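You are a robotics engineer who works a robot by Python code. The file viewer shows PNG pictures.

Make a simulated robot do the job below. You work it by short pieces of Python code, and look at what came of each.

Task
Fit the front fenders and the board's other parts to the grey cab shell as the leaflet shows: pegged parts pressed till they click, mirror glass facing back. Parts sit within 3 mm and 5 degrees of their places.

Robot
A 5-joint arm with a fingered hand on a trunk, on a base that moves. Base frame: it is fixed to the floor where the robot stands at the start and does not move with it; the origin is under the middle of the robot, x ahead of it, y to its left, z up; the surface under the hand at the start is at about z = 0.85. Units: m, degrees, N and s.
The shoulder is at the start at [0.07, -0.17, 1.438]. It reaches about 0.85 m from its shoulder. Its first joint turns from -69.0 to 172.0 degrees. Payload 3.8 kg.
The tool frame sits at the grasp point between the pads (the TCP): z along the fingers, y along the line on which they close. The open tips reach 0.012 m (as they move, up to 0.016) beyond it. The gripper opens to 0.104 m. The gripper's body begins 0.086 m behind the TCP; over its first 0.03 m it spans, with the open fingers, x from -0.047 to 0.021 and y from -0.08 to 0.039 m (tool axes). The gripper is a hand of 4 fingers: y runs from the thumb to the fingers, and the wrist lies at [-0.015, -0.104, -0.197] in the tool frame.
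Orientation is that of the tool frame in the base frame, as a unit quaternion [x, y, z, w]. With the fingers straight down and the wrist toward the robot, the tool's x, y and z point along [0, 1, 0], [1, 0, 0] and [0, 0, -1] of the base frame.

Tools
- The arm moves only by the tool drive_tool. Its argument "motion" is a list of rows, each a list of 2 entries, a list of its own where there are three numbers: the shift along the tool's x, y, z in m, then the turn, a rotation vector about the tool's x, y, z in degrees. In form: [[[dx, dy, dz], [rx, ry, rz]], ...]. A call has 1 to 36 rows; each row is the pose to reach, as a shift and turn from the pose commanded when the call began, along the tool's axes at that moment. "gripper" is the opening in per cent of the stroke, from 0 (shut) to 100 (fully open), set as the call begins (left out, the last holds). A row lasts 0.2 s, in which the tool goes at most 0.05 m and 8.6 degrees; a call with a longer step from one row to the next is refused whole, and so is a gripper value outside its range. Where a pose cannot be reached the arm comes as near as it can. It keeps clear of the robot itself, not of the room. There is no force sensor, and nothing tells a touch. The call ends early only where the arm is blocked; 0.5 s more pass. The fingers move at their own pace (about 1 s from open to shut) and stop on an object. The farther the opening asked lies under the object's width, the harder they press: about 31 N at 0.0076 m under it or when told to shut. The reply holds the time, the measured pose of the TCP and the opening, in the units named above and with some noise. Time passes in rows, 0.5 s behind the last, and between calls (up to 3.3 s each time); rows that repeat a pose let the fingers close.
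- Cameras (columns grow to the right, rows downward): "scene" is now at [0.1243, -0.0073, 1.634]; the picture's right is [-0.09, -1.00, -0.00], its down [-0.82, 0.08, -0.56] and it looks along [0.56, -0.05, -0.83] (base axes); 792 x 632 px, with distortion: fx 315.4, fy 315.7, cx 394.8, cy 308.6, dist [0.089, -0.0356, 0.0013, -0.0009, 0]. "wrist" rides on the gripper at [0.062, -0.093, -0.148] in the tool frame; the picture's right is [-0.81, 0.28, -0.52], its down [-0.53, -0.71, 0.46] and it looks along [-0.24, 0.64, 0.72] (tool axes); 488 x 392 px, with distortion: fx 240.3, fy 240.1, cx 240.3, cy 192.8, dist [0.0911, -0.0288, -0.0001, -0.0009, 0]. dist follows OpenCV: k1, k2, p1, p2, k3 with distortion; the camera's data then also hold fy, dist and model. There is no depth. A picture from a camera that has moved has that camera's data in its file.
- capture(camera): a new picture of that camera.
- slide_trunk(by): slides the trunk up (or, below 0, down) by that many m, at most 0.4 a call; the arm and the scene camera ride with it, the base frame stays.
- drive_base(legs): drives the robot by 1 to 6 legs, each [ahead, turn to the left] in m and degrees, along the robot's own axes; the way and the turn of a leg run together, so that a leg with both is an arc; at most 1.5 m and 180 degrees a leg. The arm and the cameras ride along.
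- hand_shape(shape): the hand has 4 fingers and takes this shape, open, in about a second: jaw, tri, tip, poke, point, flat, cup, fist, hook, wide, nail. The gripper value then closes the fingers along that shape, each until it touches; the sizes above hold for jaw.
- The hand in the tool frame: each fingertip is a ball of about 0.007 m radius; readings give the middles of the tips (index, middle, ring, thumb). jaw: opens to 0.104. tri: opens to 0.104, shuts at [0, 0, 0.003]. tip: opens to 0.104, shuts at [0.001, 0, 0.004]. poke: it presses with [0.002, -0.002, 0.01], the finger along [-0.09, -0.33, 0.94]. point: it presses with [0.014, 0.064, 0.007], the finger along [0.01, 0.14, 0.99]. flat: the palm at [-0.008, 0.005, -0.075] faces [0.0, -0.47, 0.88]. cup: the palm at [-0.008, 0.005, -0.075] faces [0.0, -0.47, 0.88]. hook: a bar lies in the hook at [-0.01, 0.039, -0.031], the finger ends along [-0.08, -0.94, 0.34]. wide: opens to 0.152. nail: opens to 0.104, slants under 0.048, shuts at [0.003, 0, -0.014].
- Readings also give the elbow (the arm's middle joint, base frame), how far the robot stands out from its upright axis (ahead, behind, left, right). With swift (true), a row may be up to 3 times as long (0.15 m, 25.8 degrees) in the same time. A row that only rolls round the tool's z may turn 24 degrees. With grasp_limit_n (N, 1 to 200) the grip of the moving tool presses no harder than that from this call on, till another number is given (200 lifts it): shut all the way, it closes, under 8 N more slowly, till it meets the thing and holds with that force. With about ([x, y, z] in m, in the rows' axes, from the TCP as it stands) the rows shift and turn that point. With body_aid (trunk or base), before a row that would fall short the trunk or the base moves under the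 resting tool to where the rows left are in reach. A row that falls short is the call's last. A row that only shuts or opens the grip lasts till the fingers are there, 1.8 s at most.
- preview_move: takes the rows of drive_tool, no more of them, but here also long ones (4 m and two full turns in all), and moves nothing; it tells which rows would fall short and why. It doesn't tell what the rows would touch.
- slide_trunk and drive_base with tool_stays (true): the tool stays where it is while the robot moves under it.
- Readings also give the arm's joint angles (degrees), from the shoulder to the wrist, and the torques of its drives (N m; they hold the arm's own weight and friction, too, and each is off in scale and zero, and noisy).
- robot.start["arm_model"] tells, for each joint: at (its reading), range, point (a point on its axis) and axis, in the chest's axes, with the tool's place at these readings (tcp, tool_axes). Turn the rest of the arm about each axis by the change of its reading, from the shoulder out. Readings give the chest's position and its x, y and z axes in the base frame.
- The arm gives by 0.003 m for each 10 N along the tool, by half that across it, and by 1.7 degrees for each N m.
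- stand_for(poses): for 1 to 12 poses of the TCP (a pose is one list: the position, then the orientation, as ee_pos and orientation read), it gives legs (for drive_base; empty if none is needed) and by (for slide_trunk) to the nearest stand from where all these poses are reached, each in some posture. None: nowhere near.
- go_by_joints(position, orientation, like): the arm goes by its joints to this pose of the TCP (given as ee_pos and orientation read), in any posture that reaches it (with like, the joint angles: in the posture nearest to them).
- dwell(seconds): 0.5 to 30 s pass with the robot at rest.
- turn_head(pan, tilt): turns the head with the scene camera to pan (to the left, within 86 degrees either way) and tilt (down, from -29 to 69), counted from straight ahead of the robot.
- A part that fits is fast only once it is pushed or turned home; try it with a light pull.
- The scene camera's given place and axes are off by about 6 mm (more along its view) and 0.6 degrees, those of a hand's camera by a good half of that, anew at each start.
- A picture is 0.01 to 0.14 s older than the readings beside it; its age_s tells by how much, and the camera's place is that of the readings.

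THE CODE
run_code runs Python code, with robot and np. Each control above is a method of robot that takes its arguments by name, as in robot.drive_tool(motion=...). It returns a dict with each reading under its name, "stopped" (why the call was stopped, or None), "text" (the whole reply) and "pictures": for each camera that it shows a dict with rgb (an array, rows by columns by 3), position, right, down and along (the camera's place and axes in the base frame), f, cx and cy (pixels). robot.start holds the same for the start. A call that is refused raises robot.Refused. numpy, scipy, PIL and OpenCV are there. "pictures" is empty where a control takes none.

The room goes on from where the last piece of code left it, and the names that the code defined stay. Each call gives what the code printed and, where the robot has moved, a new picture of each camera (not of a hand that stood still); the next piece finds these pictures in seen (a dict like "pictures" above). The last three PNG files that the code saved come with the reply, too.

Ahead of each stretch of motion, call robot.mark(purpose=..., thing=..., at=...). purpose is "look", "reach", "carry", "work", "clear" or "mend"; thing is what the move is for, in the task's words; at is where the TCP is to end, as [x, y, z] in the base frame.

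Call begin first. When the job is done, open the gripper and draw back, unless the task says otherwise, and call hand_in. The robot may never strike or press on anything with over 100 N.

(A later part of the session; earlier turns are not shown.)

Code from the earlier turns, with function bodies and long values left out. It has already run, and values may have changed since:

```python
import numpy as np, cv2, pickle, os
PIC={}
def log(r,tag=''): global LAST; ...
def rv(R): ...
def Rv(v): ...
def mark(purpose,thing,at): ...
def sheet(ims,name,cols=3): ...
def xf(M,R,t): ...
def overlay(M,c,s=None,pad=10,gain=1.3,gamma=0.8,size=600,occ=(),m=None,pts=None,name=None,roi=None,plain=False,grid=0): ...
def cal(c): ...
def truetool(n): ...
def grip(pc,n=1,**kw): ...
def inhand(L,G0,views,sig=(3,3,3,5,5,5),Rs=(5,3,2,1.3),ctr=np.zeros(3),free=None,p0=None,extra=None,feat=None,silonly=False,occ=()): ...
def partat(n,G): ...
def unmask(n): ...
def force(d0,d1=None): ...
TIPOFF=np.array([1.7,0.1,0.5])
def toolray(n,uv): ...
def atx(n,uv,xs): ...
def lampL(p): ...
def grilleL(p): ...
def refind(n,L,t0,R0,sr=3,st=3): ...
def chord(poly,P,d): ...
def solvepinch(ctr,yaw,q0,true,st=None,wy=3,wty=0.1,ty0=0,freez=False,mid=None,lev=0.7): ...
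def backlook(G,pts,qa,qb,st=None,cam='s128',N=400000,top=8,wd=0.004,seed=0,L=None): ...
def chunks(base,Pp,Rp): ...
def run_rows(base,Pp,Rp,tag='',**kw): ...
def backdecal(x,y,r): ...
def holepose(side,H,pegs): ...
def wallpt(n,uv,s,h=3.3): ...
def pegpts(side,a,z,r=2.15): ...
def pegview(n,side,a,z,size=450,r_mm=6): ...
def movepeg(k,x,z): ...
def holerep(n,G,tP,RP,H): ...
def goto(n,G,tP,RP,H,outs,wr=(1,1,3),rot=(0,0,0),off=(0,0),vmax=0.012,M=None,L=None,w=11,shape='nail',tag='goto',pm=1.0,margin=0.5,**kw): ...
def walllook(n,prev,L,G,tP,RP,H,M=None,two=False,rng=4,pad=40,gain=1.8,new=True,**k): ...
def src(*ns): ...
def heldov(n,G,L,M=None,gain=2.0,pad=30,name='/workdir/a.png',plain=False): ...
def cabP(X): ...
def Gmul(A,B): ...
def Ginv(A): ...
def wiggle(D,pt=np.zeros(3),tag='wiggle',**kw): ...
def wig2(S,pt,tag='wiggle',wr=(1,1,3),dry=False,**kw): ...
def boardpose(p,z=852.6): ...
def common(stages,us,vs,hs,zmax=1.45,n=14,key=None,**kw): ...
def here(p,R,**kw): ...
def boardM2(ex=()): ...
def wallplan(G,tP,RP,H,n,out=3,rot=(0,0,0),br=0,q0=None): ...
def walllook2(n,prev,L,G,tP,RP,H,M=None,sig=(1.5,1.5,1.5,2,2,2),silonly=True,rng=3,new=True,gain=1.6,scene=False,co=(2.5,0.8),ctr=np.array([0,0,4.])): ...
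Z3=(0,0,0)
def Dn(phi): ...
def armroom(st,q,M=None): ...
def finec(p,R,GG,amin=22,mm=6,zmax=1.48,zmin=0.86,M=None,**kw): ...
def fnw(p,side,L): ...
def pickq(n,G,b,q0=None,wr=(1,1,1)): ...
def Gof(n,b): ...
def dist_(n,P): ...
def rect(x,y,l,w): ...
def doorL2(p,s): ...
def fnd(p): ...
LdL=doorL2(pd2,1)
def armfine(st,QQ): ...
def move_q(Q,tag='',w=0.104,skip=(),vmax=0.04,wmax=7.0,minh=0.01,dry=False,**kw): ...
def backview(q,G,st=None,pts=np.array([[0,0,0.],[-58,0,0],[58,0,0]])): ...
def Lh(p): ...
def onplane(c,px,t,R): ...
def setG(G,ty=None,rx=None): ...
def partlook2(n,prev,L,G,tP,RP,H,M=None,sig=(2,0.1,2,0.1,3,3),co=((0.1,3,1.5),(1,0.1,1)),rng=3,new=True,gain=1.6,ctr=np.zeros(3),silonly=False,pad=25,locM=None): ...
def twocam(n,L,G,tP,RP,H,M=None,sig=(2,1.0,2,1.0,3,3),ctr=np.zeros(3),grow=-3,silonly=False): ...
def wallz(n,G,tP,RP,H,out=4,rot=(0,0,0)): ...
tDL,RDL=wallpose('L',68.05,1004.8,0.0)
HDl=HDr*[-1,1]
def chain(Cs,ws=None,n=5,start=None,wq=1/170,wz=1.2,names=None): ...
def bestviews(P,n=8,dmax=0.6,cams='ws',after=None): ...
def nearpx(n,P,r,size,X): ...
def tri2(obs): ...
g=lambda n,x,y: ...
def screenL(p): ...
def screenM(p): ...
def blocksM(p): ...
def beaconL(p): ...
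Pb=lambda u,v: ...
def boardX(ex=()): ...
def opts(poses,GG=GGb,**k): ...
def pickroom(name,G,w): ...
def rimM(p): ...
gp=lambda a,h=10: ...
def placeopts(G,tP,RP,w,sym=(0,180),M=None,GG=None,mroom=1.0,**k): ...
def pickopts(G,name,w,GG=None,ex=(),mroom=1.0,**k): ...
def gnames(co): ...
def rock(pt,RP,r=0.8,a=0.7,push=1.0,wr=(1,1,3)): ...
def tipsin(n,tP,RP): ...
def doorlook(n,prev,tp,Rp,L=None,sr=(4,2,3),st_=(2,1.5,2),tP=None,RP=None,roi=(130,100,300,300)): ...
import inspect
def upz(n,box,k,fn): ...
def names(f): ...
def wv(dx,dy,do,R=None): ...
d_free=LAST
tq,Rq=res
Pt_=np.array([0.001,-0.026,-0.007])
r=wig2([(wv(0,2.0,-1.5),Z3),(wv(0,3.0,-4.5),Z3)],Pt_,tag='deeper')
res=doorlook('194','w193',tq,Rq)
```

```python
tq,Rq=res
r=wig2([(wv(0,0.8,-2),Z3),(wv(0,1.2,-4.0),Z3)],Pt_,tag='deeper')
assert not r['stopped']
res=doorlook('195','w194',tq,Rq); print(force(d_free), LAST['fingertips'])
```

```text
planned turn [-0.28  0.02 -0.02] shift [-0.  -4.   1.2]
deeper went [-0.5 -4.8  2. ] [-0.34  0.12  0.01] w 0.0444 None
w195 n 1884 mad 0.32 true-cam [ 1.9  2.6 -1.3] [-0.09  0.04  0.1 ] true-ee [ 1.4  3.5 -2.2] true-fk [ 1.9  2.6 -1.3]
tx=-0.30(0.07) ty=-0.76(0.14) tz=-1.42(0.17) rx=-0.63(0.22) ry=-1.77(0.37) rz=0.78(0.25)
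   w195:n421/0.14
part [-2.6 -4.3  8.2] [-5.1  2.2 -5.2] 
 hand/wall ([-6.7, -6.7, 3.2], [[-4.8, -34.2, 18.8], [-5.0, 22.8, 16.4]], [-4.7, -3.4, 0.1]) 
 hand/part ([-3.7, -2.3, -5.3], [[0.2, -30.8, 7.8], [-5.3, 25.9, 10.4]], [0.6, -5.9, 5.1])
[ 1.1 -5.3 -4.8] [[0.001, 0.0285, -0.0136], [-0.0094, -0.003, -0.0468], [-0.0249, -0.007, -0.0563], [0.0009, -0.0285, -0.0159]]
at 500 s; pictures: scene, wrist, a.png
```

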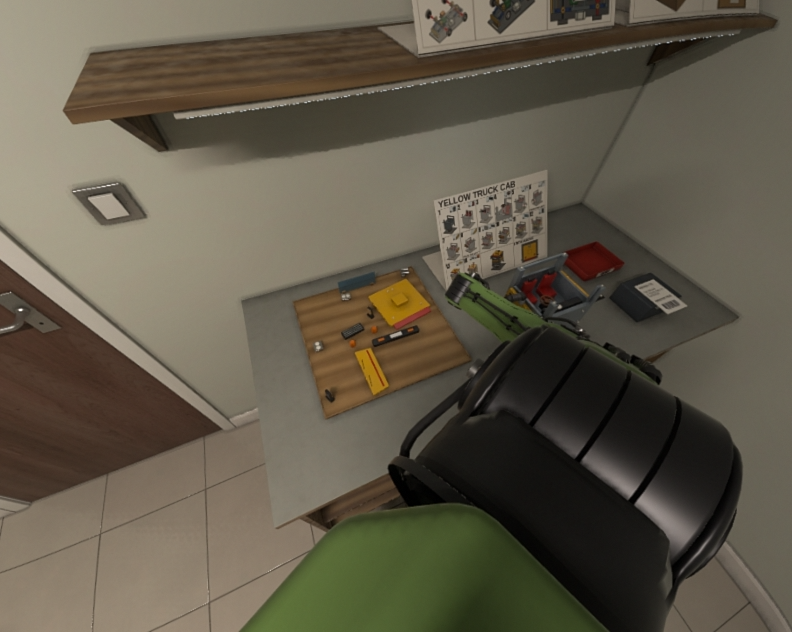

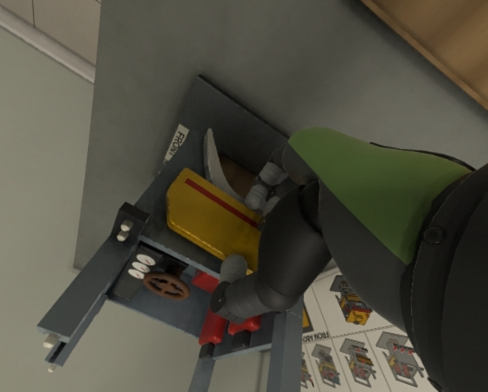

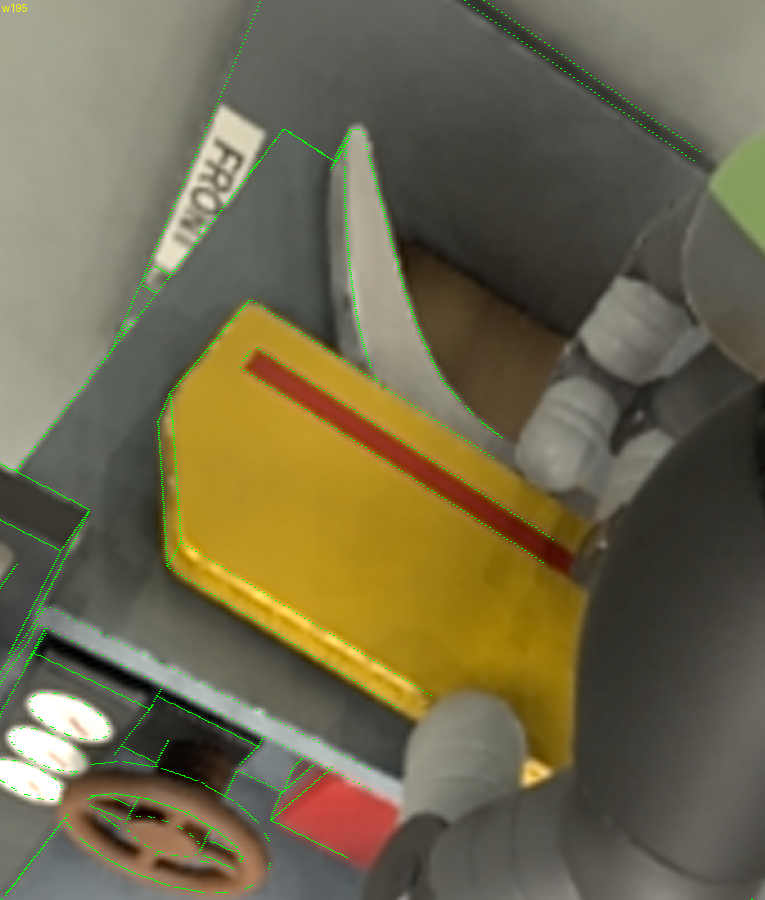

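```python
tq,Rq=res
r=grip(0,1,grasp_limit_n=12)
print(force(d_free))
assert 0.035<LAST['gripper_width']<0.046
Pc=np.array([0.001,0.0,-0.007])
r=wig2([(wv(0,2.5,2.0),Z3),(wv(0,6.0,3.5),Z3)],Pc,tag='lift off fender')
assert not r['stopped']
print(force(d_free))
res=doorlook('196','w195',tq+wv(0,3,1),Rq); print(force(d_free), LAST['fingertips'])
```

```text
grip None 0.0393 [[0.0024, 0.0254, -0.0136], [-0.0088, -0.0036, -0.0484], [-0.0245, -0.0072, -0.0581], [0.0021, -0.0286, -0.0154]]
[ 0.8 -3.6 -3.6]
planned turn [-0.42  0.04 -0.03] shift [0.  3.5 6. ]
lift off fender went [0.8 0.3 4.9] [-0.43  0.21 -0.54] w 0.0387 None
[ 0.7 -1.8  0.7]
w196 n 1834 mad 0.31 true-cam [ 0.3  2.1 -2.9] [0.03 0.08 0.08] true-ee [ 2.3  2.3 -3.4] true-fk [ 0.3  2.1 -2.9]
tx=-0.46(0.07) ty=0.62(0.17) tz=1.05(0.22) rx=-1.50(0.24) ry=0.38(0.42) rz=-0.23(0.27)
   w196:n419/0.16
part [-2.5 -0.4  9.2] [-5.9  3.2 -5.3] 
 hand/wall ([-7.0, -4.2, 2.4], [[-3.7, -28.5, 17.7], [-3.1, 24.8, 14.1]], [-4.6, -4.0, 0.4]) 
 hand/part ([-3.7, -3.4, -7.4], [[1.1, -28.9, 5.6], [-3.3, 24.3, 7.4]], [1.5, -7.5, 5.4])
[ 0.7 -1.8  0.7] [[0.0024, 0.0254, -0.0136], [-0.0086, -0.0019, -0.0592], [-0.0254, -0.0045, -0.066], [0.0033, -0.028, -0.0142]]
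at 503 s; pictures: scene, wrist, a.png
```

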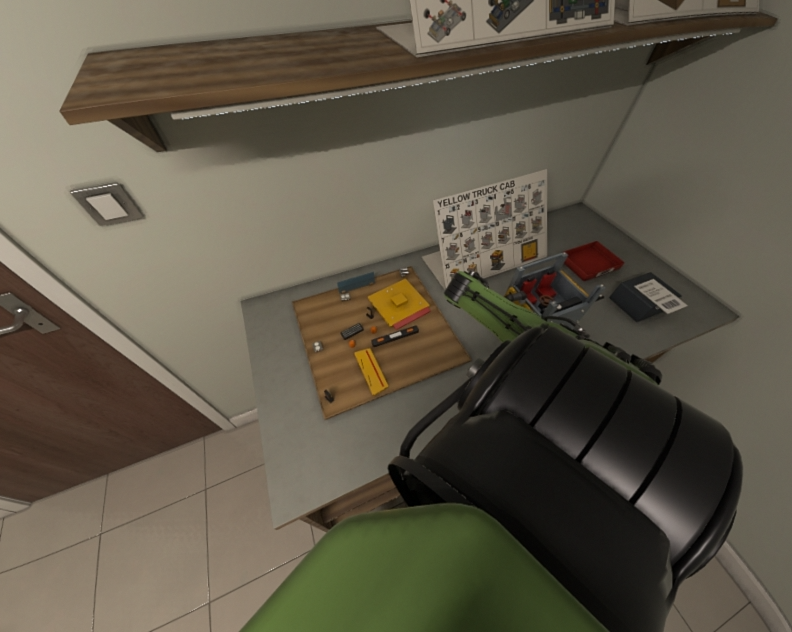

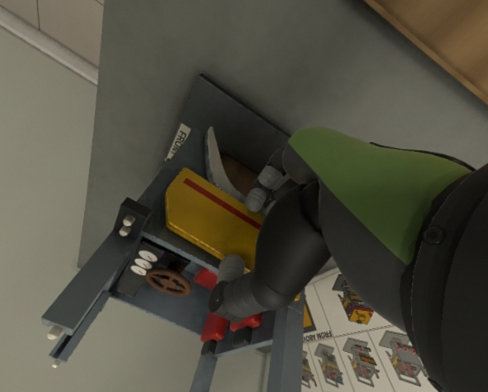

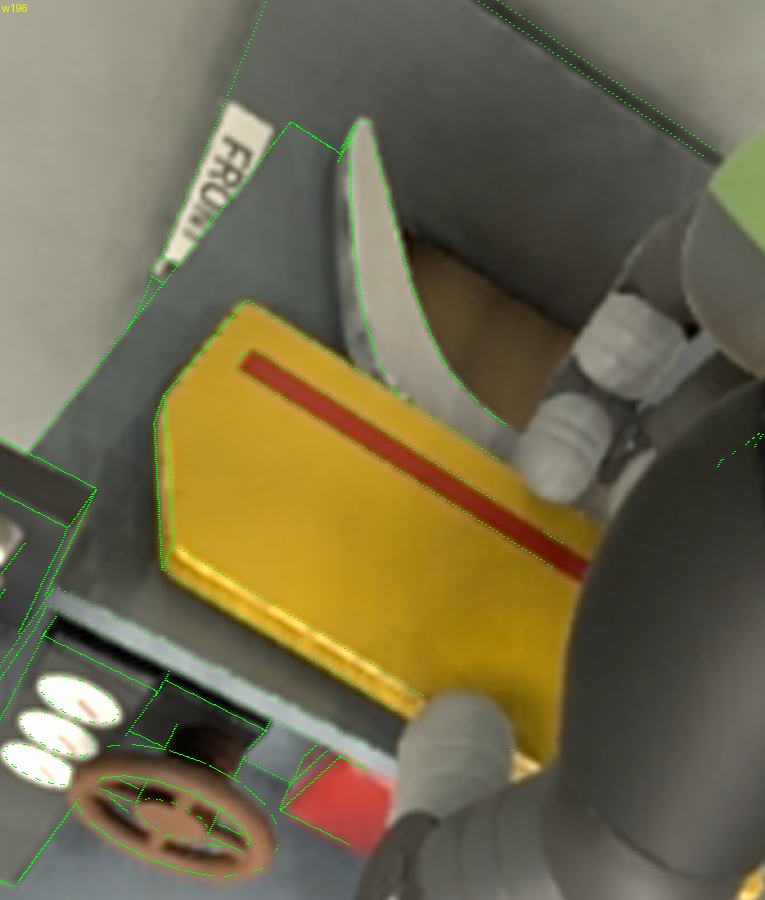

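```python
tq,Rq=res
def debias(n,t,R,yc=0.0):
    """move the fitted door along the view so that the pinch is centred on it"""
    c=cal(n); v=t-c['position']*1000; v/=np.linalg.norm(v)
    p,Rt=truetool(n); ft=np.array(PIC[n]['read']['fingertips'])*1000
    mid=p*1000+Rt@(np.array([2.4,-1.3,-14.3])+TIPOFF)
    y=R[:,1]@(mid-t); k=(y-yc)/(R[:,1]@v); return t+k*v,k
def wallrep(t,R,H=HDl,tP=None,RP=None):
    tP=tDL if tP is None else tP; RP=RDL if RP is None else RP
    Hh=np.c_[H,np.zeros(len(H))]
    print('centre',((t-tP)@RP).round(1),'rot',rv(RP.T@R).round(1),'holes',(((Hh@R.T+t)-(Hh@RP.T+tP))@RP).round(1).tolist())
t1,k=debias('w196',tq,Rq); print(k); wallrep(t1,Rq); print(tipsin('w196',t1,Rq))
im=sheet([overlay(xf(LdL,Rq,t1),'w196',size=700,gain=1.8,roi=(140,140,290,290)),pegview('w196','L',68.05-36.3,1004.8-5.9) if False else overlay(xf(LdL,Rq,t1),'s196',size=700,gain=1.8,roi=(495,275,545,325))],'/workdir/a.png',2)
src('ikw'); src('run_rows')
```

```text
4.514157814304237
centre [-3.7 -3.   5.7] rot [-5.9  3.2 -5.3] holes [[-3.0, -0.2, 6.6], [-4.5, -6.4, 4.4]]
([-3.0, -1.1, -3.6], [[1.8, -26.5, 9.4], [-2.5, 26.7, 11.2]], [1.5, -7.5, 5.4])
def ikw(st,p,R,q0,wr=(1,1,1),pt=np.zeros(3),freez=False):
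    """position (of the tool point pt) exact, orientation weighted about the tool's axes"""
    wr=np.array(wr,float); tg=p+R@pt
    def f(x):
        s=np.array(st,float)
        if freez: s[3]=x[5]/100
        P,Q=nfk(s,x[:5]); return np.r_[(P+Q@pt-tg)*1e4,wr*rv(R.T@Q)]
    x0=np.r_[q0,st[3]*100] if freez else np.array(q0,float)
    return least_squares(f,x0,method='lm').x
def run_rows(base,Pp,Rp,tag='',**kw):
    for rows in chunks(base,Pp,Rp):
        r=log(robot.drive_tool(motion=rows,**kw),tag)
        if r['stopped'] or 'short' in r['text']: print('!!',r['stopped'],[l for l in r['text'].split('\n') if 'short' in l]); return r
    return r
at 503 s; pictures: a.png
```

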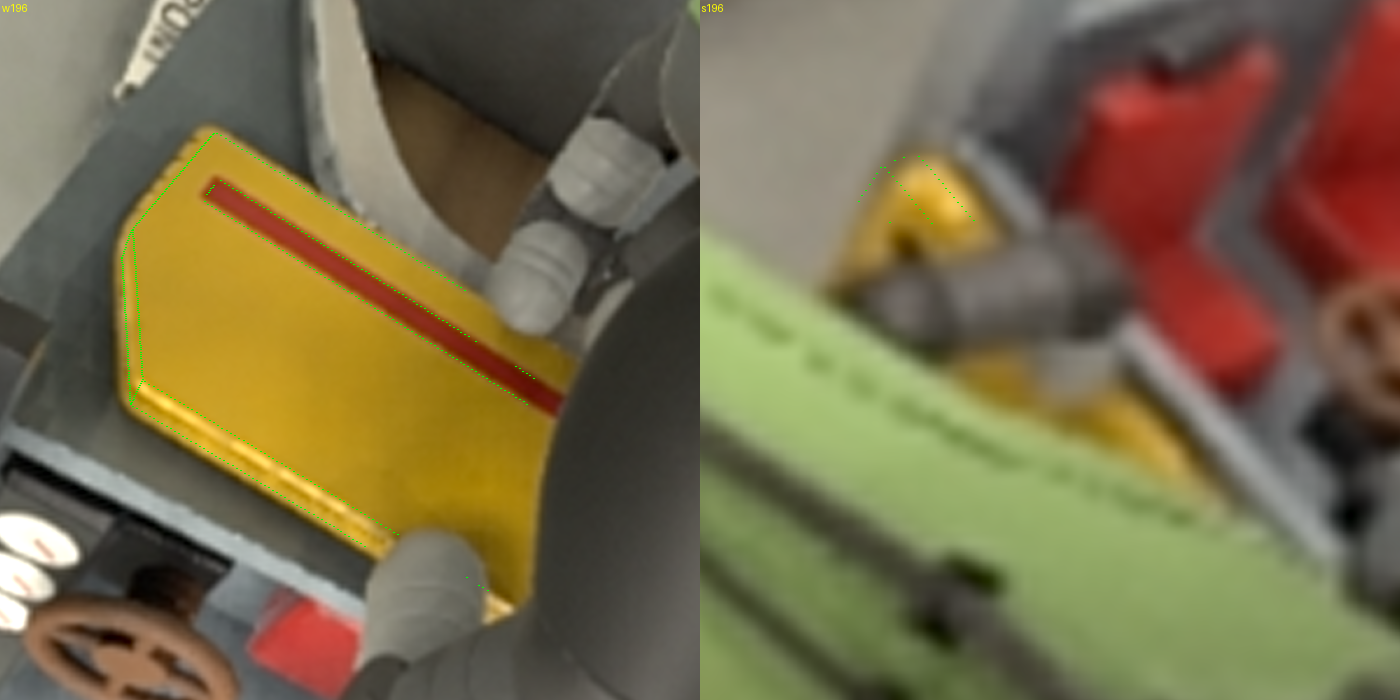

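```python
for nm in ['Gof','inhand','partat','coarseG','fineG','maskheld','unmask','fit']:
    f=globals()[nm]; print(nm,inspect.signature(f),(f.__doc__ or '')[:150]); 
src('Gof'); src('inhand'); src('fit'); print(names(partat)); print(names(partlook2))
```

```text
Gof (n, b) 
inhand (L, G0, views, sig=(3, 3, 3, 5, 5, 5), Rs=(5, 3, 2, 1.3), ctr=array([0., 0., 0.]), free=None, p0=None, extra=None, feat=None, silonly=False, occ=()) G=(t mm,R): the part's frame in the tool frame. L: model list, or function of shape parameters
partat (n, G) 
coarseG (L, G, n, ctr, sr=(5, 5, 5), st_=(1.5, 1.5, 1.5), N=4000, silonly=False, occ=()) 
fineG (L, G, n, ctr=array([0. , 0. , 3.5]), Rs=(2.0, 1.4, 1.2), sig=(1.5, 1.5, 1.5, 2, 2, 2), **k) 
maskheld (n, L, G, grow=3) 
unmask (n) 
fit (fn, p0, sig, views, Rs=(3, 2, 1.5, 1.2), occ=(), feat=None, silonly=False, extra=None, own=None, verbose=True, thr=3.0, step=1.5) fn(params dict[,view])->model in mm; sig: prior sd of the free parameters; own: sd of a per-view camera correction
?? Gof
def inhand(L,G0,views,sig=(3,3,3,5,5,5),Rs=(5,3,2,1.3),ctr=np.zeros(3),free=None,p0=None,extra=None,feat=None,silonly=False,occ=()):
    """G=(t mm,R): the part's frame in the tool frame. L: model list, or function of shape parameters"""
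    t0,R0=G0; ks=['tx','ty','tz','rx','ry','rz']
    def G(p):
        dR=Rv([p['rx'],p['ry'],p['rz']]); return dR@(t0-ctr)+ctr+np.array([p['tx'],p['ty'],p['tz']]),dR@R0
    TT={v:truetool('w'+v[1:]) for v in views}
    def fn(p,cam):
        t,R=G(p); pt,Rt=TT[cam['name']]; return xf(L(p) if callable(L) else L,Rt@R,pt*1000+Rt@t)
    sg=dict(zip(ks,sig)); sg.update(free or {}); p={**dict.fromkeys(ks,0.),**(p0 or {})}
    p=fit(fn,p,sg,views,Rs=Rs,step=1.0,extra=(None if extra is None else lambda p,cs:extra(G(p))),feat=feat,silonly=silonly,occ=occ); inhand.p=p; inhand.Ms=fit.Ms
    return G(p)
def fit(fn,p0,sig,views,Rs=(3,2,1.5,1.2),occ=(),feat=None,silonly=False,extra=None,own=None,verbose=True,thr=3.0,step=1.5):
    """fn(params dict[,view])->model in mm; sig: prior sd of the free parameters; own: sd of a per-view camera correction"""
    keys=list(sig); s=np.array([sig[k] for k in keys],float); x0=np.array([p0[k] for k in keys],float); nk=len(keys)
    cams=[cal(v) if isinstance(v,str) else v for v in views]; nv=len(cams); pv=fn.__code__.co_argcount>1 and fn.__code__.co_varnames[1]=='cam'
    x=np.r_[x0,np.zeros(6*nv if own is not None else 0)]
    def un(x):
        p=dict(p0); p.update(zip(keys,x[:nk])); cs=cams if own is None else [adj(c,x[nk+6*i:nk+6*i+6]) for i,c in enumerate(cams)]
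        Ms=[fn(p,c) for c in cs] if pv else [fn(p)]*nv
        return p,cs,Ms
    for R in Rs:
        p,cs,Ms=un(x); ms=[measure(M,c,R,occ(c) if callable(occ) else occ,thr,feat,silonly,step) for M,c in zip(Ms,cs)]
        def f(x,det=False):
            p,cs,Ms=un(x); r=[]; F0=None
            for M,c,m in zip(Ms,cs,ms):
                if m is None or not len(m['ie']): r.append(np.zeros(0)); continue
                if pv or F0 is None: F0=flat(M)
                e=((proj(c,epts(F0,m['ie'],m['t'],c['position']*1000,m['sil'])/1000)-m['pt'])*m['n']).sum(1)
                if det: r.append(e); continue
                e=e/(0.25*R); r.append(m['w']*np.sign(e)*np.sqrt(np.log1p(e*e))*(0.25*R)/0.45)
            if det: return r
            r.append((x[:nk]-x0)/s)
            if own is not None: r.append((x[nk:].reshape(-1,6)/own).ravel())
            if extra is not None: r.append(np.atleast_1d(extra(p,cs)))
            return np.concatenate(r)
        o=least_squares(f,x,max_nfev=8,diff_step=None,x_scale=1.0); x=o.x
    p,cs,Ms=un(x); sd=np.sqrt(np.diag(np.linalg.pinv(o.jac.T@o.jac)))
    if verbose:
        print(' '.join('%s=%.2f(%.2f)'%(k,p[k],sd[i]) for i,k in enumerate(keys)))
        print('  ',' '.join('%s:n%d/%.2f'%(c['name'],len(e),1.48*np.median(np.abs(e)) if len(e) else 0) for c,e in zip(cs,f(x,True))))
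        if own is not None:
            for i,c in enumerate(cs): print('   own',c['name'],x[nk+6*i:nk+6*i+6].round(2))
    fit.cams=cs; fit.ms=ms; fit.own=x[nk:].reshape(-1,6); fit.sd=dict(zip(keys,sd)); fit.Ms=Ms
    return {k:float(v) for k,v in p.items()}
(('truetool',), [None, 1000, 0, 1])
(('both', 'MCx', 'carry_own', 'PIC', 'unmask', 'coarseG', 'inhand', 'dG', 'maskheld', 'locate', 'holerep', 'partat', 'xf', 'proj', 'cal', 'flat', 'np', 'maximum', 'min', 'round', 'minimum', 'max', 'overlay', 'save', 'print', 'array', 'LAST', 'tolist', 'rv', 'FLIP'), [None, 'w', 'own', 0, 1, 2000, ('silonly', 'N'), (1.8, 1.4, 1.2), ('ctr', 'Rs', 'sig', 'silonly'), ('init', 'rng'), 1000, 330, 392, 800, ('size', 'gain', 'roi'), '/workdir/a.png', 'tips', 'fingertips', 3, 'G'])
at 503 s; pictures: none, as the robot has not moved
```

```python
def Gfrom(n,t,R):
    p,Rt=truetool(n); return (Rt.T@(t-p*1000),Rt.T@R)
MIDP=np.array([2.4,-1.3,-14.3])+TIPOFF
def pinchfit(n,L,G0,axis=1,yc=0.0,sd=0.15,Rs=(2.5,1.6,1.2),sig=(2,2,3,3,4,3),mid=None):
    mid=MIDP if mid is None else mid
    return inhand(L,G0,[n],sig=sig,Rs=Rs,ctr=G0[0],extra=lambda G:np.array([((G[1].T@(mid-G[0]))[axis]-yc)/sd]))
unmask('w196')
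for sd in (10,0.15):
    Gd=pinchfit('w196',LdL,Gfrom('w196',tq,Rq),sd=sd); t1,R1=partat('w196',Gd); wallrep(t1,R1); print(tipsin('w196',t1,R1))
overlay(xf(LdL,R1,t1),'w196',size=900,gain=1.8,roi=(140,140,290,290),name='/workdir/a.png')
```

```text
tx=-0.05(0.07) ty=0.34(0.22) tz=0.47(0.29) rx=-0.20(0.26) ry=0.43(0.42) rz=-0.35(0.29)
   w196:n419/0.14
centre [-2.6 -0.8  8.7] rot [-6.1  2.8 -5. ] holes [[-1.9, 1.8, 9.4], [-3.2, -4.0, 7.8]]
([-3.8, -3.1, -6.9], [[0.9, -28.6, 6.0], [-3.1, 24.7, 8.0]], [1.7, -7.0, 5.1])
tx=-0.29(0.06) ty=2.20(0.17) tz=3.04(0.23) rx=-1.21(0.25) ry=2.88(0.38) rz=-2.27(0.25)
   w196:n411/0.20
centre [-2.6 -2.8  6.3] rot [-7.2  0.3 -3.1] holes [[-2.2, -1.3, 5.6], [-3.0, -4.8, 6.9]]
([-4.3, -1.1, -4.1], [[0.3, -26.9, 8.1], [-2.1, 26.3, 11.2]], [2.7, -4.5, 3.3])
at 503 s; pictures: a.png
```

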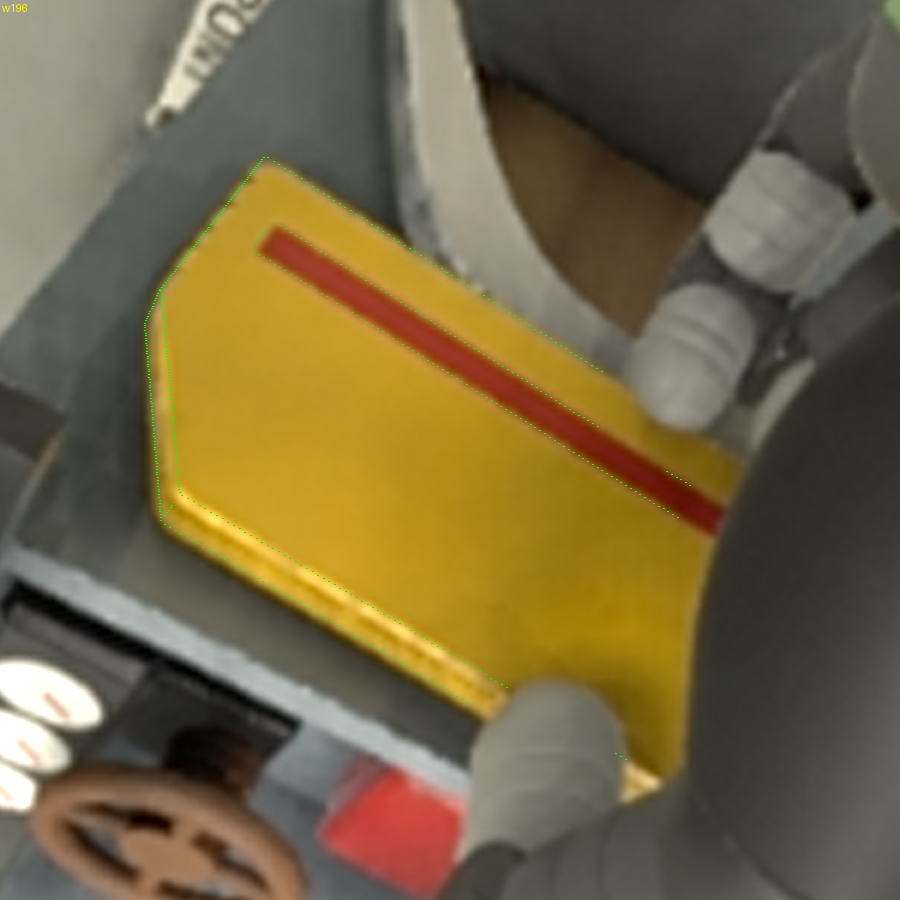

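```python
def debias2(n,t,k=3.2):
    c=cal(n); v=t-c['position']*1000; return t+k*v/np.linalg.norm(v)
t1=debias2('w196',tq); R1=Rq; wallrep(t1,R1); Gd=Gfrom('w196',t1,R1)
pb=np.array([0,-21.7,0.]); ptb=(Gd[0]+Gd[1]@pb)/1000
b0=(t1+R1@pb-tDL)@RDL; print('bottom',b0)
xb=-9.5; yb=5.95-0.1798*(xb+29.6)+2.19
dz=-10.2-rv(RDL.T@R1)[2]
def S_(b,f): return (RDL@(np.array(b)-b0), RDL@np.array([0,0,dz*f]))
S=[S_(b0+[0,1.5,1.5],0.0),S_([b0[0]-1.5,b0[1]+12,b0[2]+1.5],0.35),S_([xb,yb-6,b0[2]+1.0],0.8),S_([xb,yb+2.7,b0[2]-1.0],1),S_([xb,yb+2.7,4.5],1),S_([xb,yb+2.7,1.3],1)]
wig2(S,ptb,dry=True,wr=(1,1,3))
# clearance of the door at the end
Rf_=Rv(S[-1][1]+np.array([-2.9,0,0]))@R1; tf_=t1+R1@pb+S[-1][0]-Rf_@pb; wallrep(tf_,Rf_)
print(((np.c_[LdL[0]['poly'],np.zeros(5)]@Rf_.T+tf_-tDL)@RDL).round(1))
d_free=LAST
r=wig2(S,ptb,tag='to pegs shelf',wr=(1,1,3))
assert not r['stopped']
print(force(d_free))
res=doorlook('197','w196',tf_-(t1-tq),Rf_,roi=(120,110,310,330)); wallrep(debias2('w197',res[0]),res[1])
```

```text
centre [-3.4 -2.2  6.7] rot [-5.9  3.2 -5.3] holes [[-2.7, 0.5, 7.6], [-4.1, -5.7, 5.4]]
bottom [ -5.3206 -23.731    8.959 ]
planned turn [-3.57 -4.55 -0.15] shift [ 4.1 -7.7 31. ]
centre [-5.7 28.6  0.1] rot [ -2.9   3.6 -10.1] holes [[-4.2, 33.7, 1.5], [-7.4, 22.2, -1.7]]
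[[-66.5  17.5   4.7]
 [ 47.5  -3.1  -2.1]
 [ 51.7  20.3  -3.4]
 [ 41.1  42.1  -3.7]
 [-58.9  60.2   2.3]]
planned turn [-3.57 -4.55 -0.15] shift [ 4.1 -7.7 31. ]
to pegs shelf went [ 4.  -5.7 31.2] [-3.57 -4.74  0.13] w 0.0392 None
[-0.7 -2.1  0.3]
w197 n 1381 mad 0.33 true-cam [-0.  2. -3.] [-0.01  0.06  0.07] true-ee [ 1.3  2.8 -3. ] true-fk [-0.  2. -3.]
tx=-0.32(0.07) ty=0.49(0.26) tz=0.88(0.36) rx=-0.25(0.27) ry=2.10(0.41) rz=-1.33(0.29)
   w197:n423/0.13
part [-4.6 29.3  4.2] [-2.1  1.8 -9.2] 
 hand/wall ([-9.1, 27.3, -2.3], [[-10.1, 1.5, 11.3], [-4.3, 54.5, 11.3]], [-1.2, -3.8, -4.4]) 
 hand/part ([-4.0, -2.4, -6.7], [[-1.2, -28.6, 5.9], [-3.9, 24.6, 7.9]], [1.3, -5.5, 4.7])
centre [-5.5 27.7  1.6] rot [-2.1  1.8 -9.2] holes [[-4.2, 32.3, 2.3], [-7.0, 21.9, 0.9]]
at 504 s; pictures: scene, wrist, a.png
```

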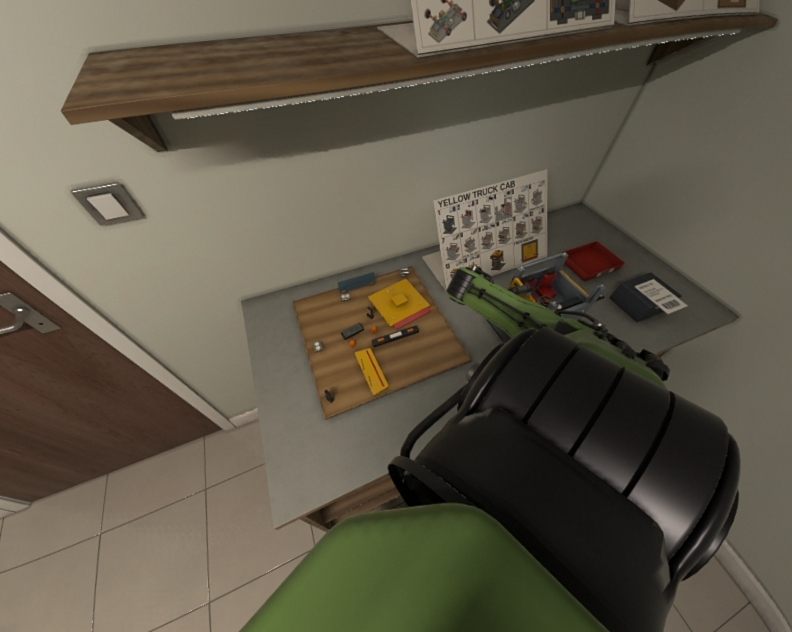

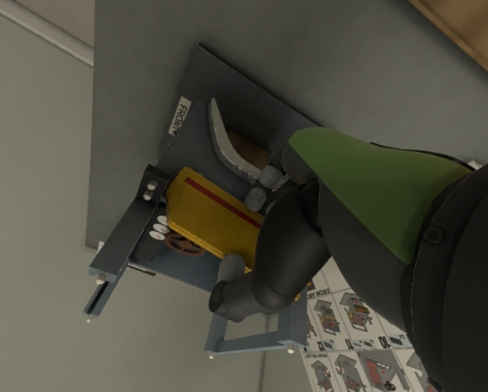

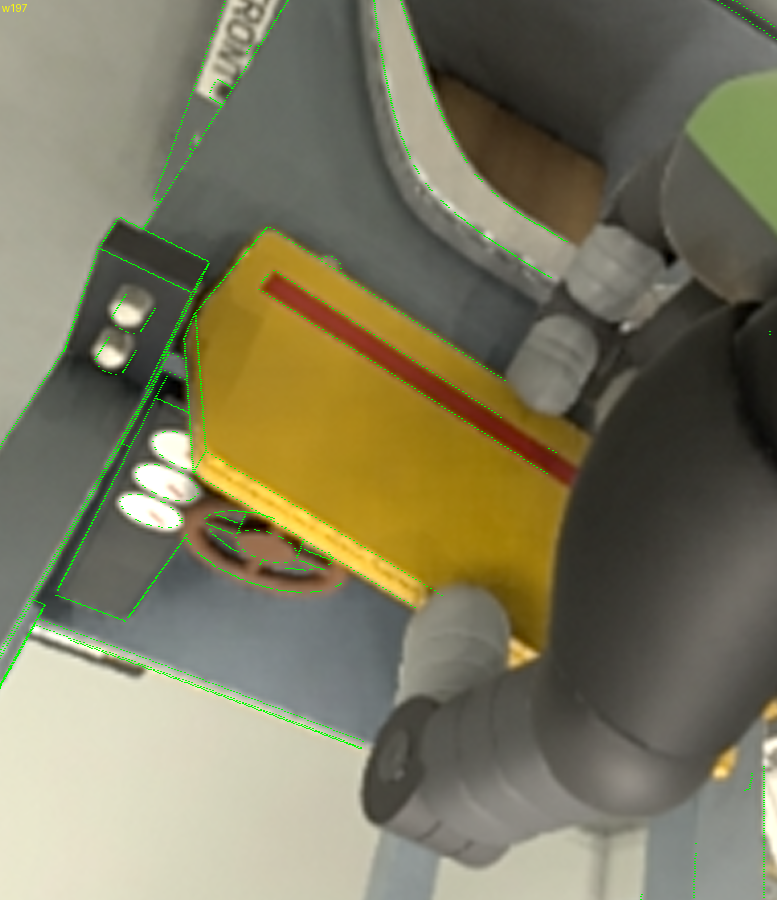

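```python
tq,Rq=res; d_free2=LAST
dn=-Rq[:,1]
r=wig2([(wv(0,0,-1.5),Z3),(wv(0,0,-1.5)+4*dn,RDL@np.array([0,0,-0.5])),(wv(0,0,-1.5)+7.5*dn,RDL@np.array([0,0,-0.7]))],ptb,tag='onto pegs')
assert not r['stopped']
f=force(d_free2); print(f, LAST['fingertips'])
res=doorlook('198','w197',tq+2*dn,Rq,roi=(120,110,310,330)); wallrep(debias2('w198',res[0]),res[1])
```

```text
planned turn [ 0.68 -0.75  0.05] shift [ 1.2 -1.2 -7.4]
onto pegs went [-0.3  0.1 -1.9] [ 0.37 -0.93  0.04] w 0.0383 None
[ 1.1 -3.  -9.5] [[0.0022, 0.025, -0.0138], [-0.0086, -0.0019, -0.0592], [-0.0249, -0.0044, -0.0658], [0.0016, -0.0292, -0.0151]]
w198 n 1423 mad 0.39 true-cam [ 1.   1.9 -2.9] [0.01 0.04 0.11] true-ee [ 1.1  2.7 -2.3] true-fk [ 1.   1.9 -2.9]
tx=-0.14(0.06) ty=-1.00(0.27) tz=-1.51(0.37) rx=0.55(0.29) ry=-1.48(0.34) rz=0.81(0.25)
   w198:n424/0.18
part [-4.1 27.9  3.6] [ -2.7   2.9 -11.5] 
 hand/wall ([-9.5, 25.5, -2.4], [[-8.8, 0.5, 11.7], [-4.4, 54.6, 11.7]], [-1.5, -3.7, -5.3]) 
 hand/part ([-4.6, -3.1, -6.4], [[0.5, -28.1, 6.7], [-6.1, 25.6, 9.2]], [1.7, -6.6, 6.0])
centre [-5.1 26.3  1.1] rot [ -2.7   2.9 -11.5] holes [[-3.2, 32.1, 2.1], [-7.0, 19.2, -0.3]]
at 505 s; pictures: scene, wrist, a.png
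```

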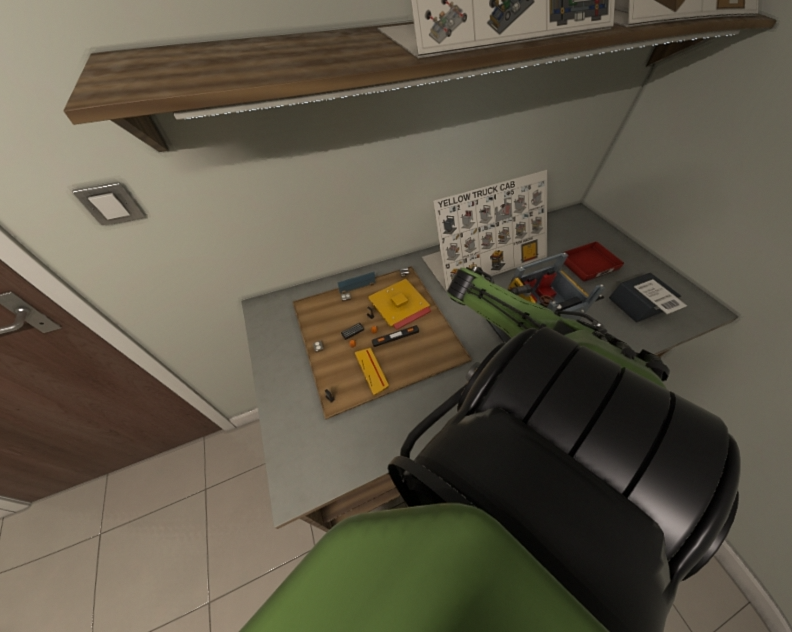

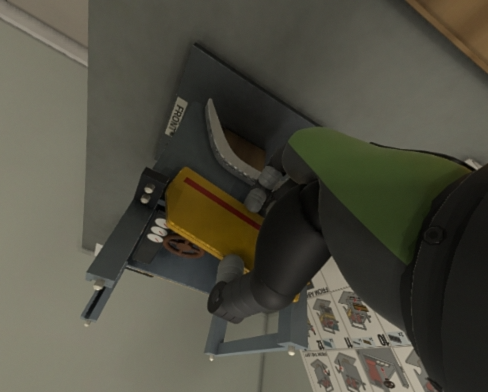

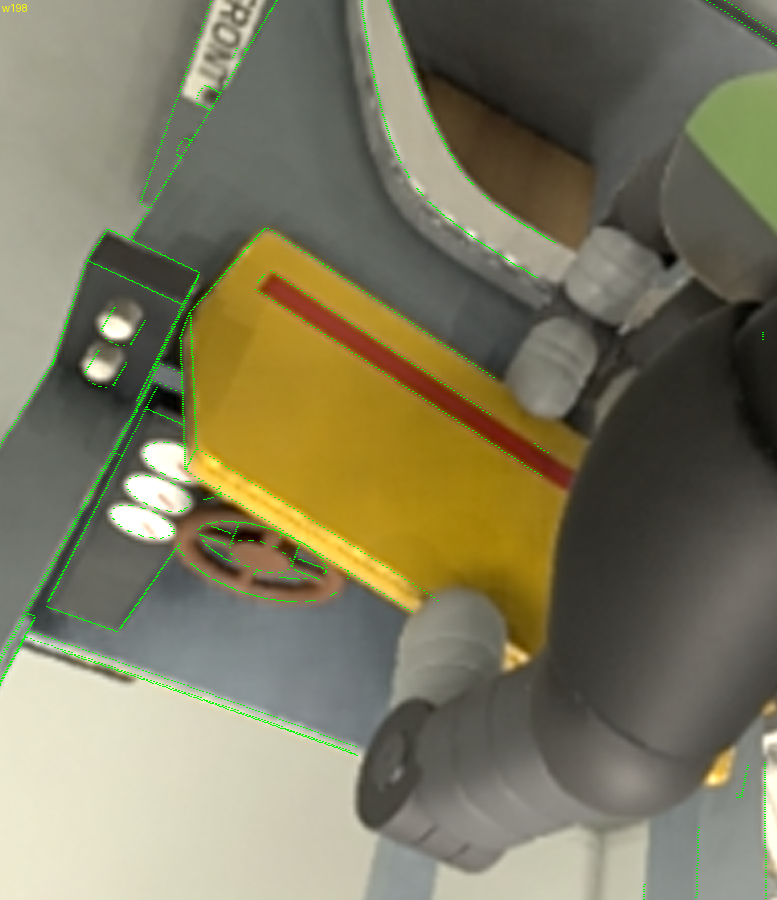

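```python
tq,Rq=res
r=grip(41.5,1,grasp_limit_n=200)
f=force(d_free2); print(f)
assert f[2]<-3.5
r=wig2([(wv(0,0,3),Z3),(wv(0,0,6.0),Z3)],Pt_,tag='draw out')
assert not r['stopped']
f=force(d_free2); print(f, LAST['fingertips'])
res=doorlook('199','w198',tq+wv(0,0,2),Rv(RDL@np.array([5,0,0]))@Rq,roi=(120,110,310,330)); wallrep(debias2('w199',res[0]),res[1]); print(tipsin('w199',debias2('w199',res[0]),res[1]))
```

```text
grip None 0.0438 [[0.0021, 0.0274, -0.0141], [-0.0086, -0.0019, -0.0592], [-0.0249, -0.0044, -0.0658], [0.0018, -0.0316, -0.0146]]
[ 1.3 -0.3 -6.4]
planned turn [ 0.29 -0.02  0.02] shift [0.1 6.  0. ]
draw out went [-0.   5.4 -0.5] [ 0.34 -0.16 -0.01] w 0.0431 None
[ 2.6  1.5 -6.1] [[0.0021, 0.0274, -0.0141], [-0.0086, -0.0019, -0.0592], [-0.0249, -0.0044, -0.0658], [0.0023, -0.0325, -0.0144]]
w199 n 1417 mad 0.34 true-cam [ 1.   2.7 -1.5] [0.04 0.03 0.11] true-ee [ 0.9  2.4 -3.9] true-fk [ 1.   2.7 -1.5]
tx=-0.33(0.07) ty=-0.23(0.14) tz=0.01(0.19) rx=0.29(0.19) ry=0.99(0.37) rz=-0.33(0.25)
   w199:n462/0.15
part [-4.4 28.7  6.3] [  2.4   1.8 -11.6] 
 hand/wall ([-10.2, 22.2, 1.1], [[-9.9, -5.0, 15.9], [-4.1, 54.6, 14.2]], [-2.1, -3.8, -5.4]) 
 hand/part ([-4.2, -7.8, -5.0], [[1.0, -33.7, 11.0], [-5.2, 25.7, 6.8]], [-4.0, -5.8, 6.3])
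centre [-5.4 27.1  3.7] rot [  2.4   1.8 -11.6] holes [[-3.6, 32.9, 4.9], [-7.3, 20.0, 2.2]]
([-3.7, -5.9, -2.4], [[1.6, -31.9, 13.5], [-4.6, 27.6, 9.3]], [-4.0, -5.8, 6.3])
at 507 s; pictures: scene, wrist, a.png
```

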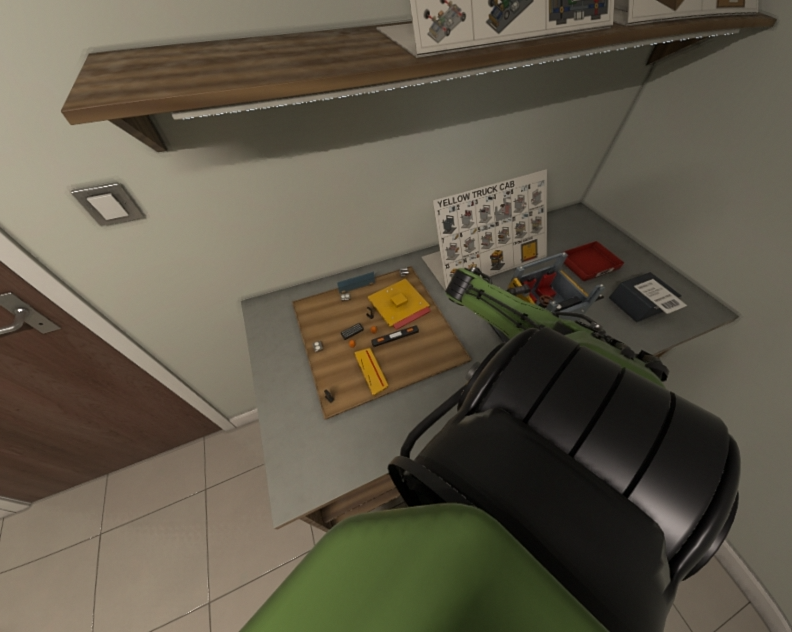

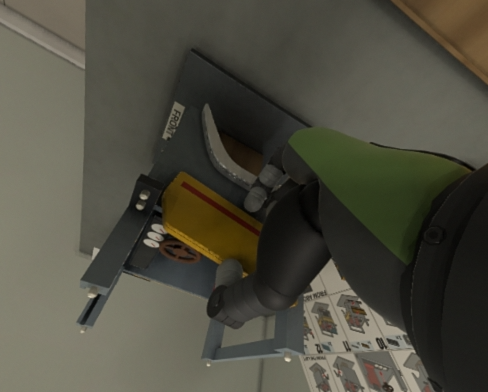

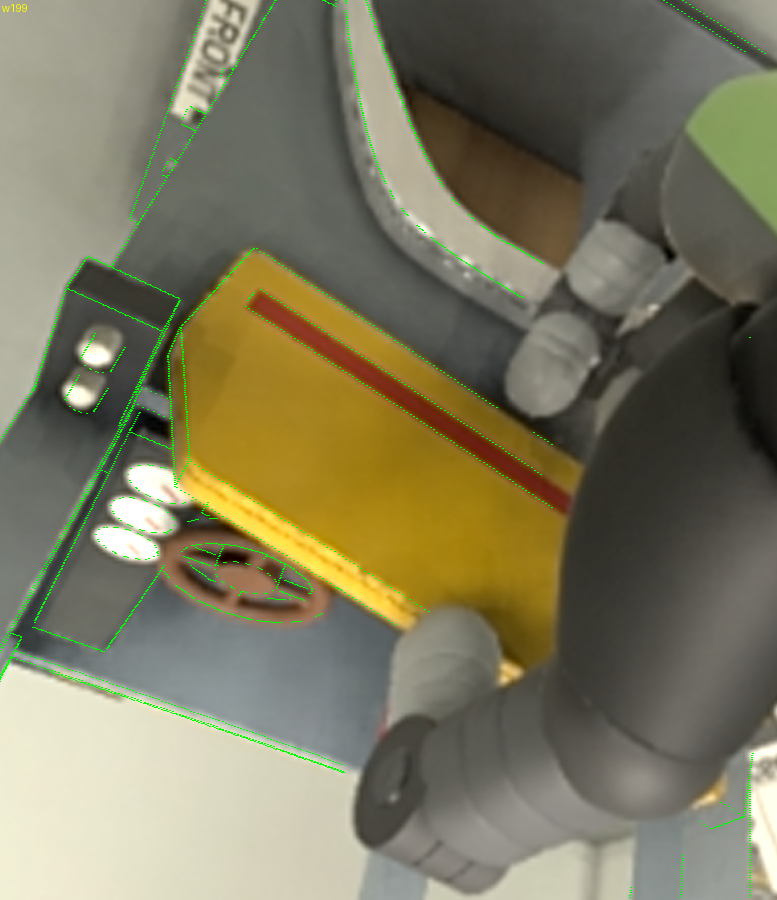

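```python
tq,Rq=res
r=wig2([(wv(0,0,-1.3),Z3)],Pt_,tag='in a little')
r=grip(0,1,grasp_limit_n=12); print(force(d_free2))
assert 0.035<LAST['gripper_width']<0.046
up=Rq[:,1]
r=wig2([(4*up,Z3),(7.0*up+wv(0,0,1),Z3),(7.5*up+wv(0,0,5.5),Z3)],Pc,tag='lift off pegs')
assert not r['stopped']
print(force(d_free2), LAST['fingertips'])
res=doorlook('200','w199',tq+wv(0,2,5),Rv(RDL@np.array([-1,0,0]))@Rq,roi=(120,110,310,330)); wallrep(debias2('w200',res[0]),res[1]); print(tipsin('w200',debias2('w200',res[0]),res[1]))
```

```text
planned turn [-0.06  0.   -0.01] shift [-0.  -1.3 -0. ]
in a little went [ 0.6 -1.1  0.8] [-0.09  0.01  0.01] w 0.0432 None
grip None 0.0366 [[0.0023, 0.0219, -0.0141], [-0.0086, -0.0043, -0.0516], [-0.0252, -0.0079, -0.0605], [0.0027, -0.0311, -0.0123]]
[ 1.7  1.1 -6.2]
planned turn [-0.54  0.04 -0.04] shift [-1.4  5.8  7.3]
lift off pegs went [-2.9  5.2  5.6] [-0.4   0.21  0.06] w 0.0374 None
[-0.   2.9 -1.5] [[0.0021, 0.0248, -0.013], [-0.0092, -0.0025, -0.0594], [-0.025, -0.0051, -0.0665], [0.0013, -0.029, -0.0135]]
w200 n 1430 mad 0.36 true-cam [ 2.3  2.3 -3.4] [ 0.06 -0.01  0.12] true-ee [ 1.6  2.7 -3.1] true-fk [ 2.3  2.3 -3.4]
tx=-0.44(0.07) ty=0.78(0.17) tz=1.04(0.23) rx=-0.57(0.21) ry=0.55(0.35) rz=-0.87(0.22)
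   w200:n433/0.14
part [-4.4 31.   8.6] [  1.1   3.6 -10. ] 
 hand/wall ([-9.4, 27.5, 4.6], [[-8.7, 2.8, 17.9], [-4.6, 56.4, 17.1]], [-1.6, -3.7, -5.2]) 
 hand/part ([-4.1, -4.3, -4.2], [[0.0, -28.4, 9.7], [-5.1, 25.1, 7.8]], [-2.2, -7.4, 4.7])
centre [-5.4 29.4  6. ] rot [  1.1   3.6 -10. ] holes [[-3.8, 34.4, 8.0], [-7.0, 23.2, 3.6]]
([-3.5, -2.6, -1.6], [[0.6, -26.6, 12.3], [-4.6, 26.9, 10.4]], [-2.2, -7.4, 4.7])
at 510 s; pictures: scene, wrist, a.png
```

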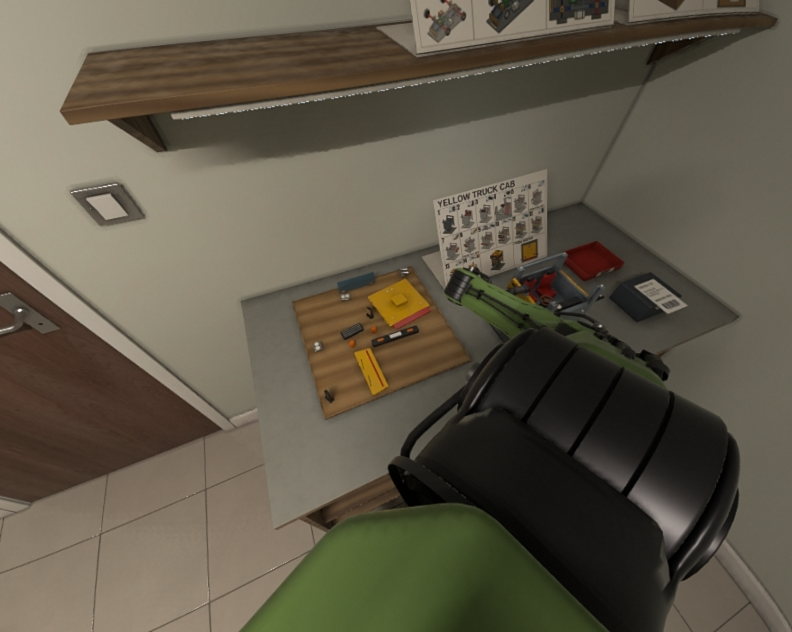

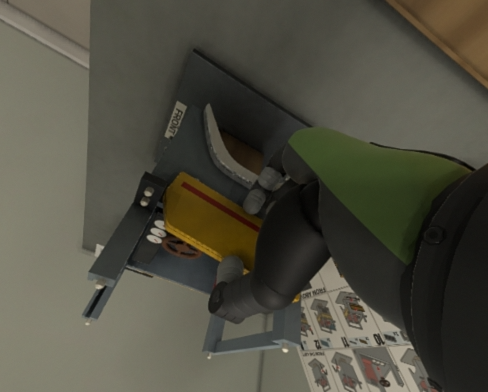

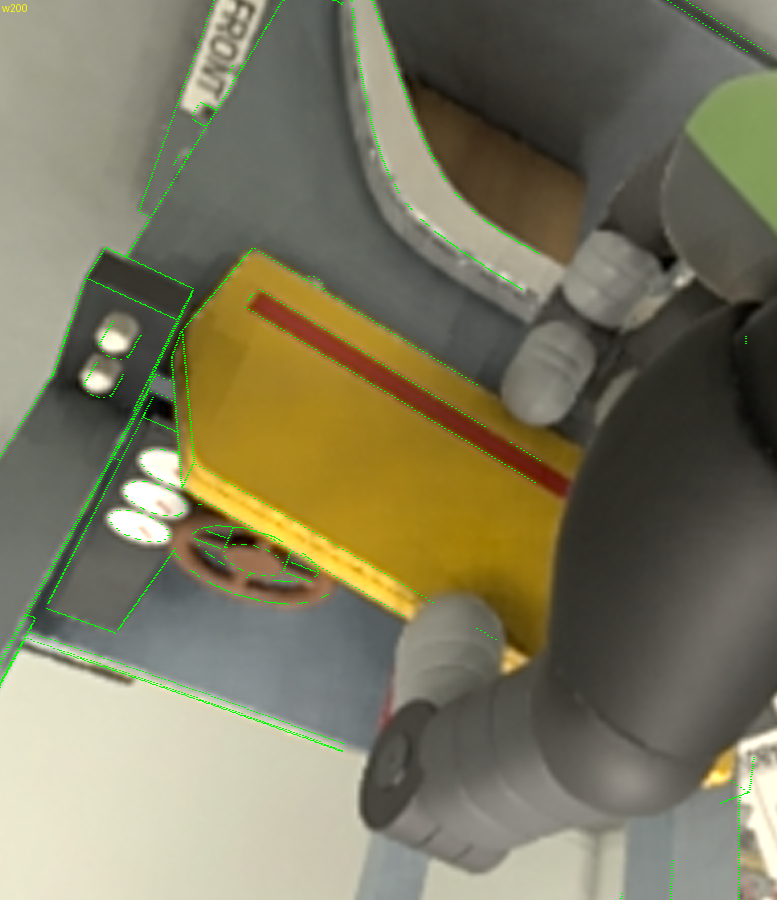

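```python
tq,Rq=res; t1=debias2('w200',tq); R1=Rq; Gd=Gfrom('w200',t1,R1)
c0=(t1-tDL)@RDL; e=rv(RDL.T@R1)
def S_(c,f,g): return (RDL@(np.array(c,float)-c0), RDL@np.array([0,-2.8*g,-(e[2]-0.3)*f]))
S=[S_(c0+[0,0,3],0,0.6),S_(c0+[1,-4,4.5],0.15,1),S_([-2,14,10.5],0.55,1),S_([-0.5,4,10],0.9,1),S_([0,0,8.5],1,1)]
mark('carry','left door',(tDL+wv(-3,-2,6))/1000)
r=wig2(S,Gd[0]/1000,tag='door to place',wr=(1,1,3))
assert not r['stopped']
res=doorlook('201','w200',tDL+wv(0.8,1.8,11),Rv(RDL@np.array([-1.5,0.8,0.3]))@RDL); wallrep(debias2('w201',res[0]),res[1]); print(tipsin('w201',debias2('w201',res[0]),res[1]))
```

```text
planned turn [ 4.05  9.83 -2.07] shift [ -5.3   2.5 -29.4]
door to place went [ -5.1   2.3 -29.9] [ 4.1   9.7  -2.17] w 0.0374 None
w201 n 1833 mad 0.32 true-cam [ 2.3  2.  -4. ] [0.08 0.09 0.11] true-ee [ 0.9  2.4 -2.8] true-fk [ 2.3  2.  -4. ]
tx=-0.28(0.07) ty=0.76(0.16) tz=0.60(0.21) rx=-1.26(0.21) ry=-1.14(0.39) rz=-0.12(0.23)
   w201:n429/0.14
part [ 0.4  1.2 10.9] [-3.   3.1 -1.4] 
 hand/wall ([-3.8, -3.7, 6.6], [[0.5, -27.0, 21.7], [-4.5, 26.3, 17.1]], [-5.1, -6.2, 4.7]) 
 hand/part ([-3.9, -4.8, -4.8], [[0.2, -28.8, 9.3], [-5.9, 24.7, 7.2]], [-2.2, -9.4, 5.8])
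centre [-0.2 -0.7  8.4] rot [-3.   3.1 -1.4] holes [[0.0, 0.0, 9.6], [-0.4, -1.6, 6.8]]
([-3.5, -3.0, -2.1], [[0.6, -27.0, 12.0], [-5.5, 26.4, 9.8]], [-2.2, -9.4, 5.8])
at 512 s; pictures: scene, wrist, a.png
```

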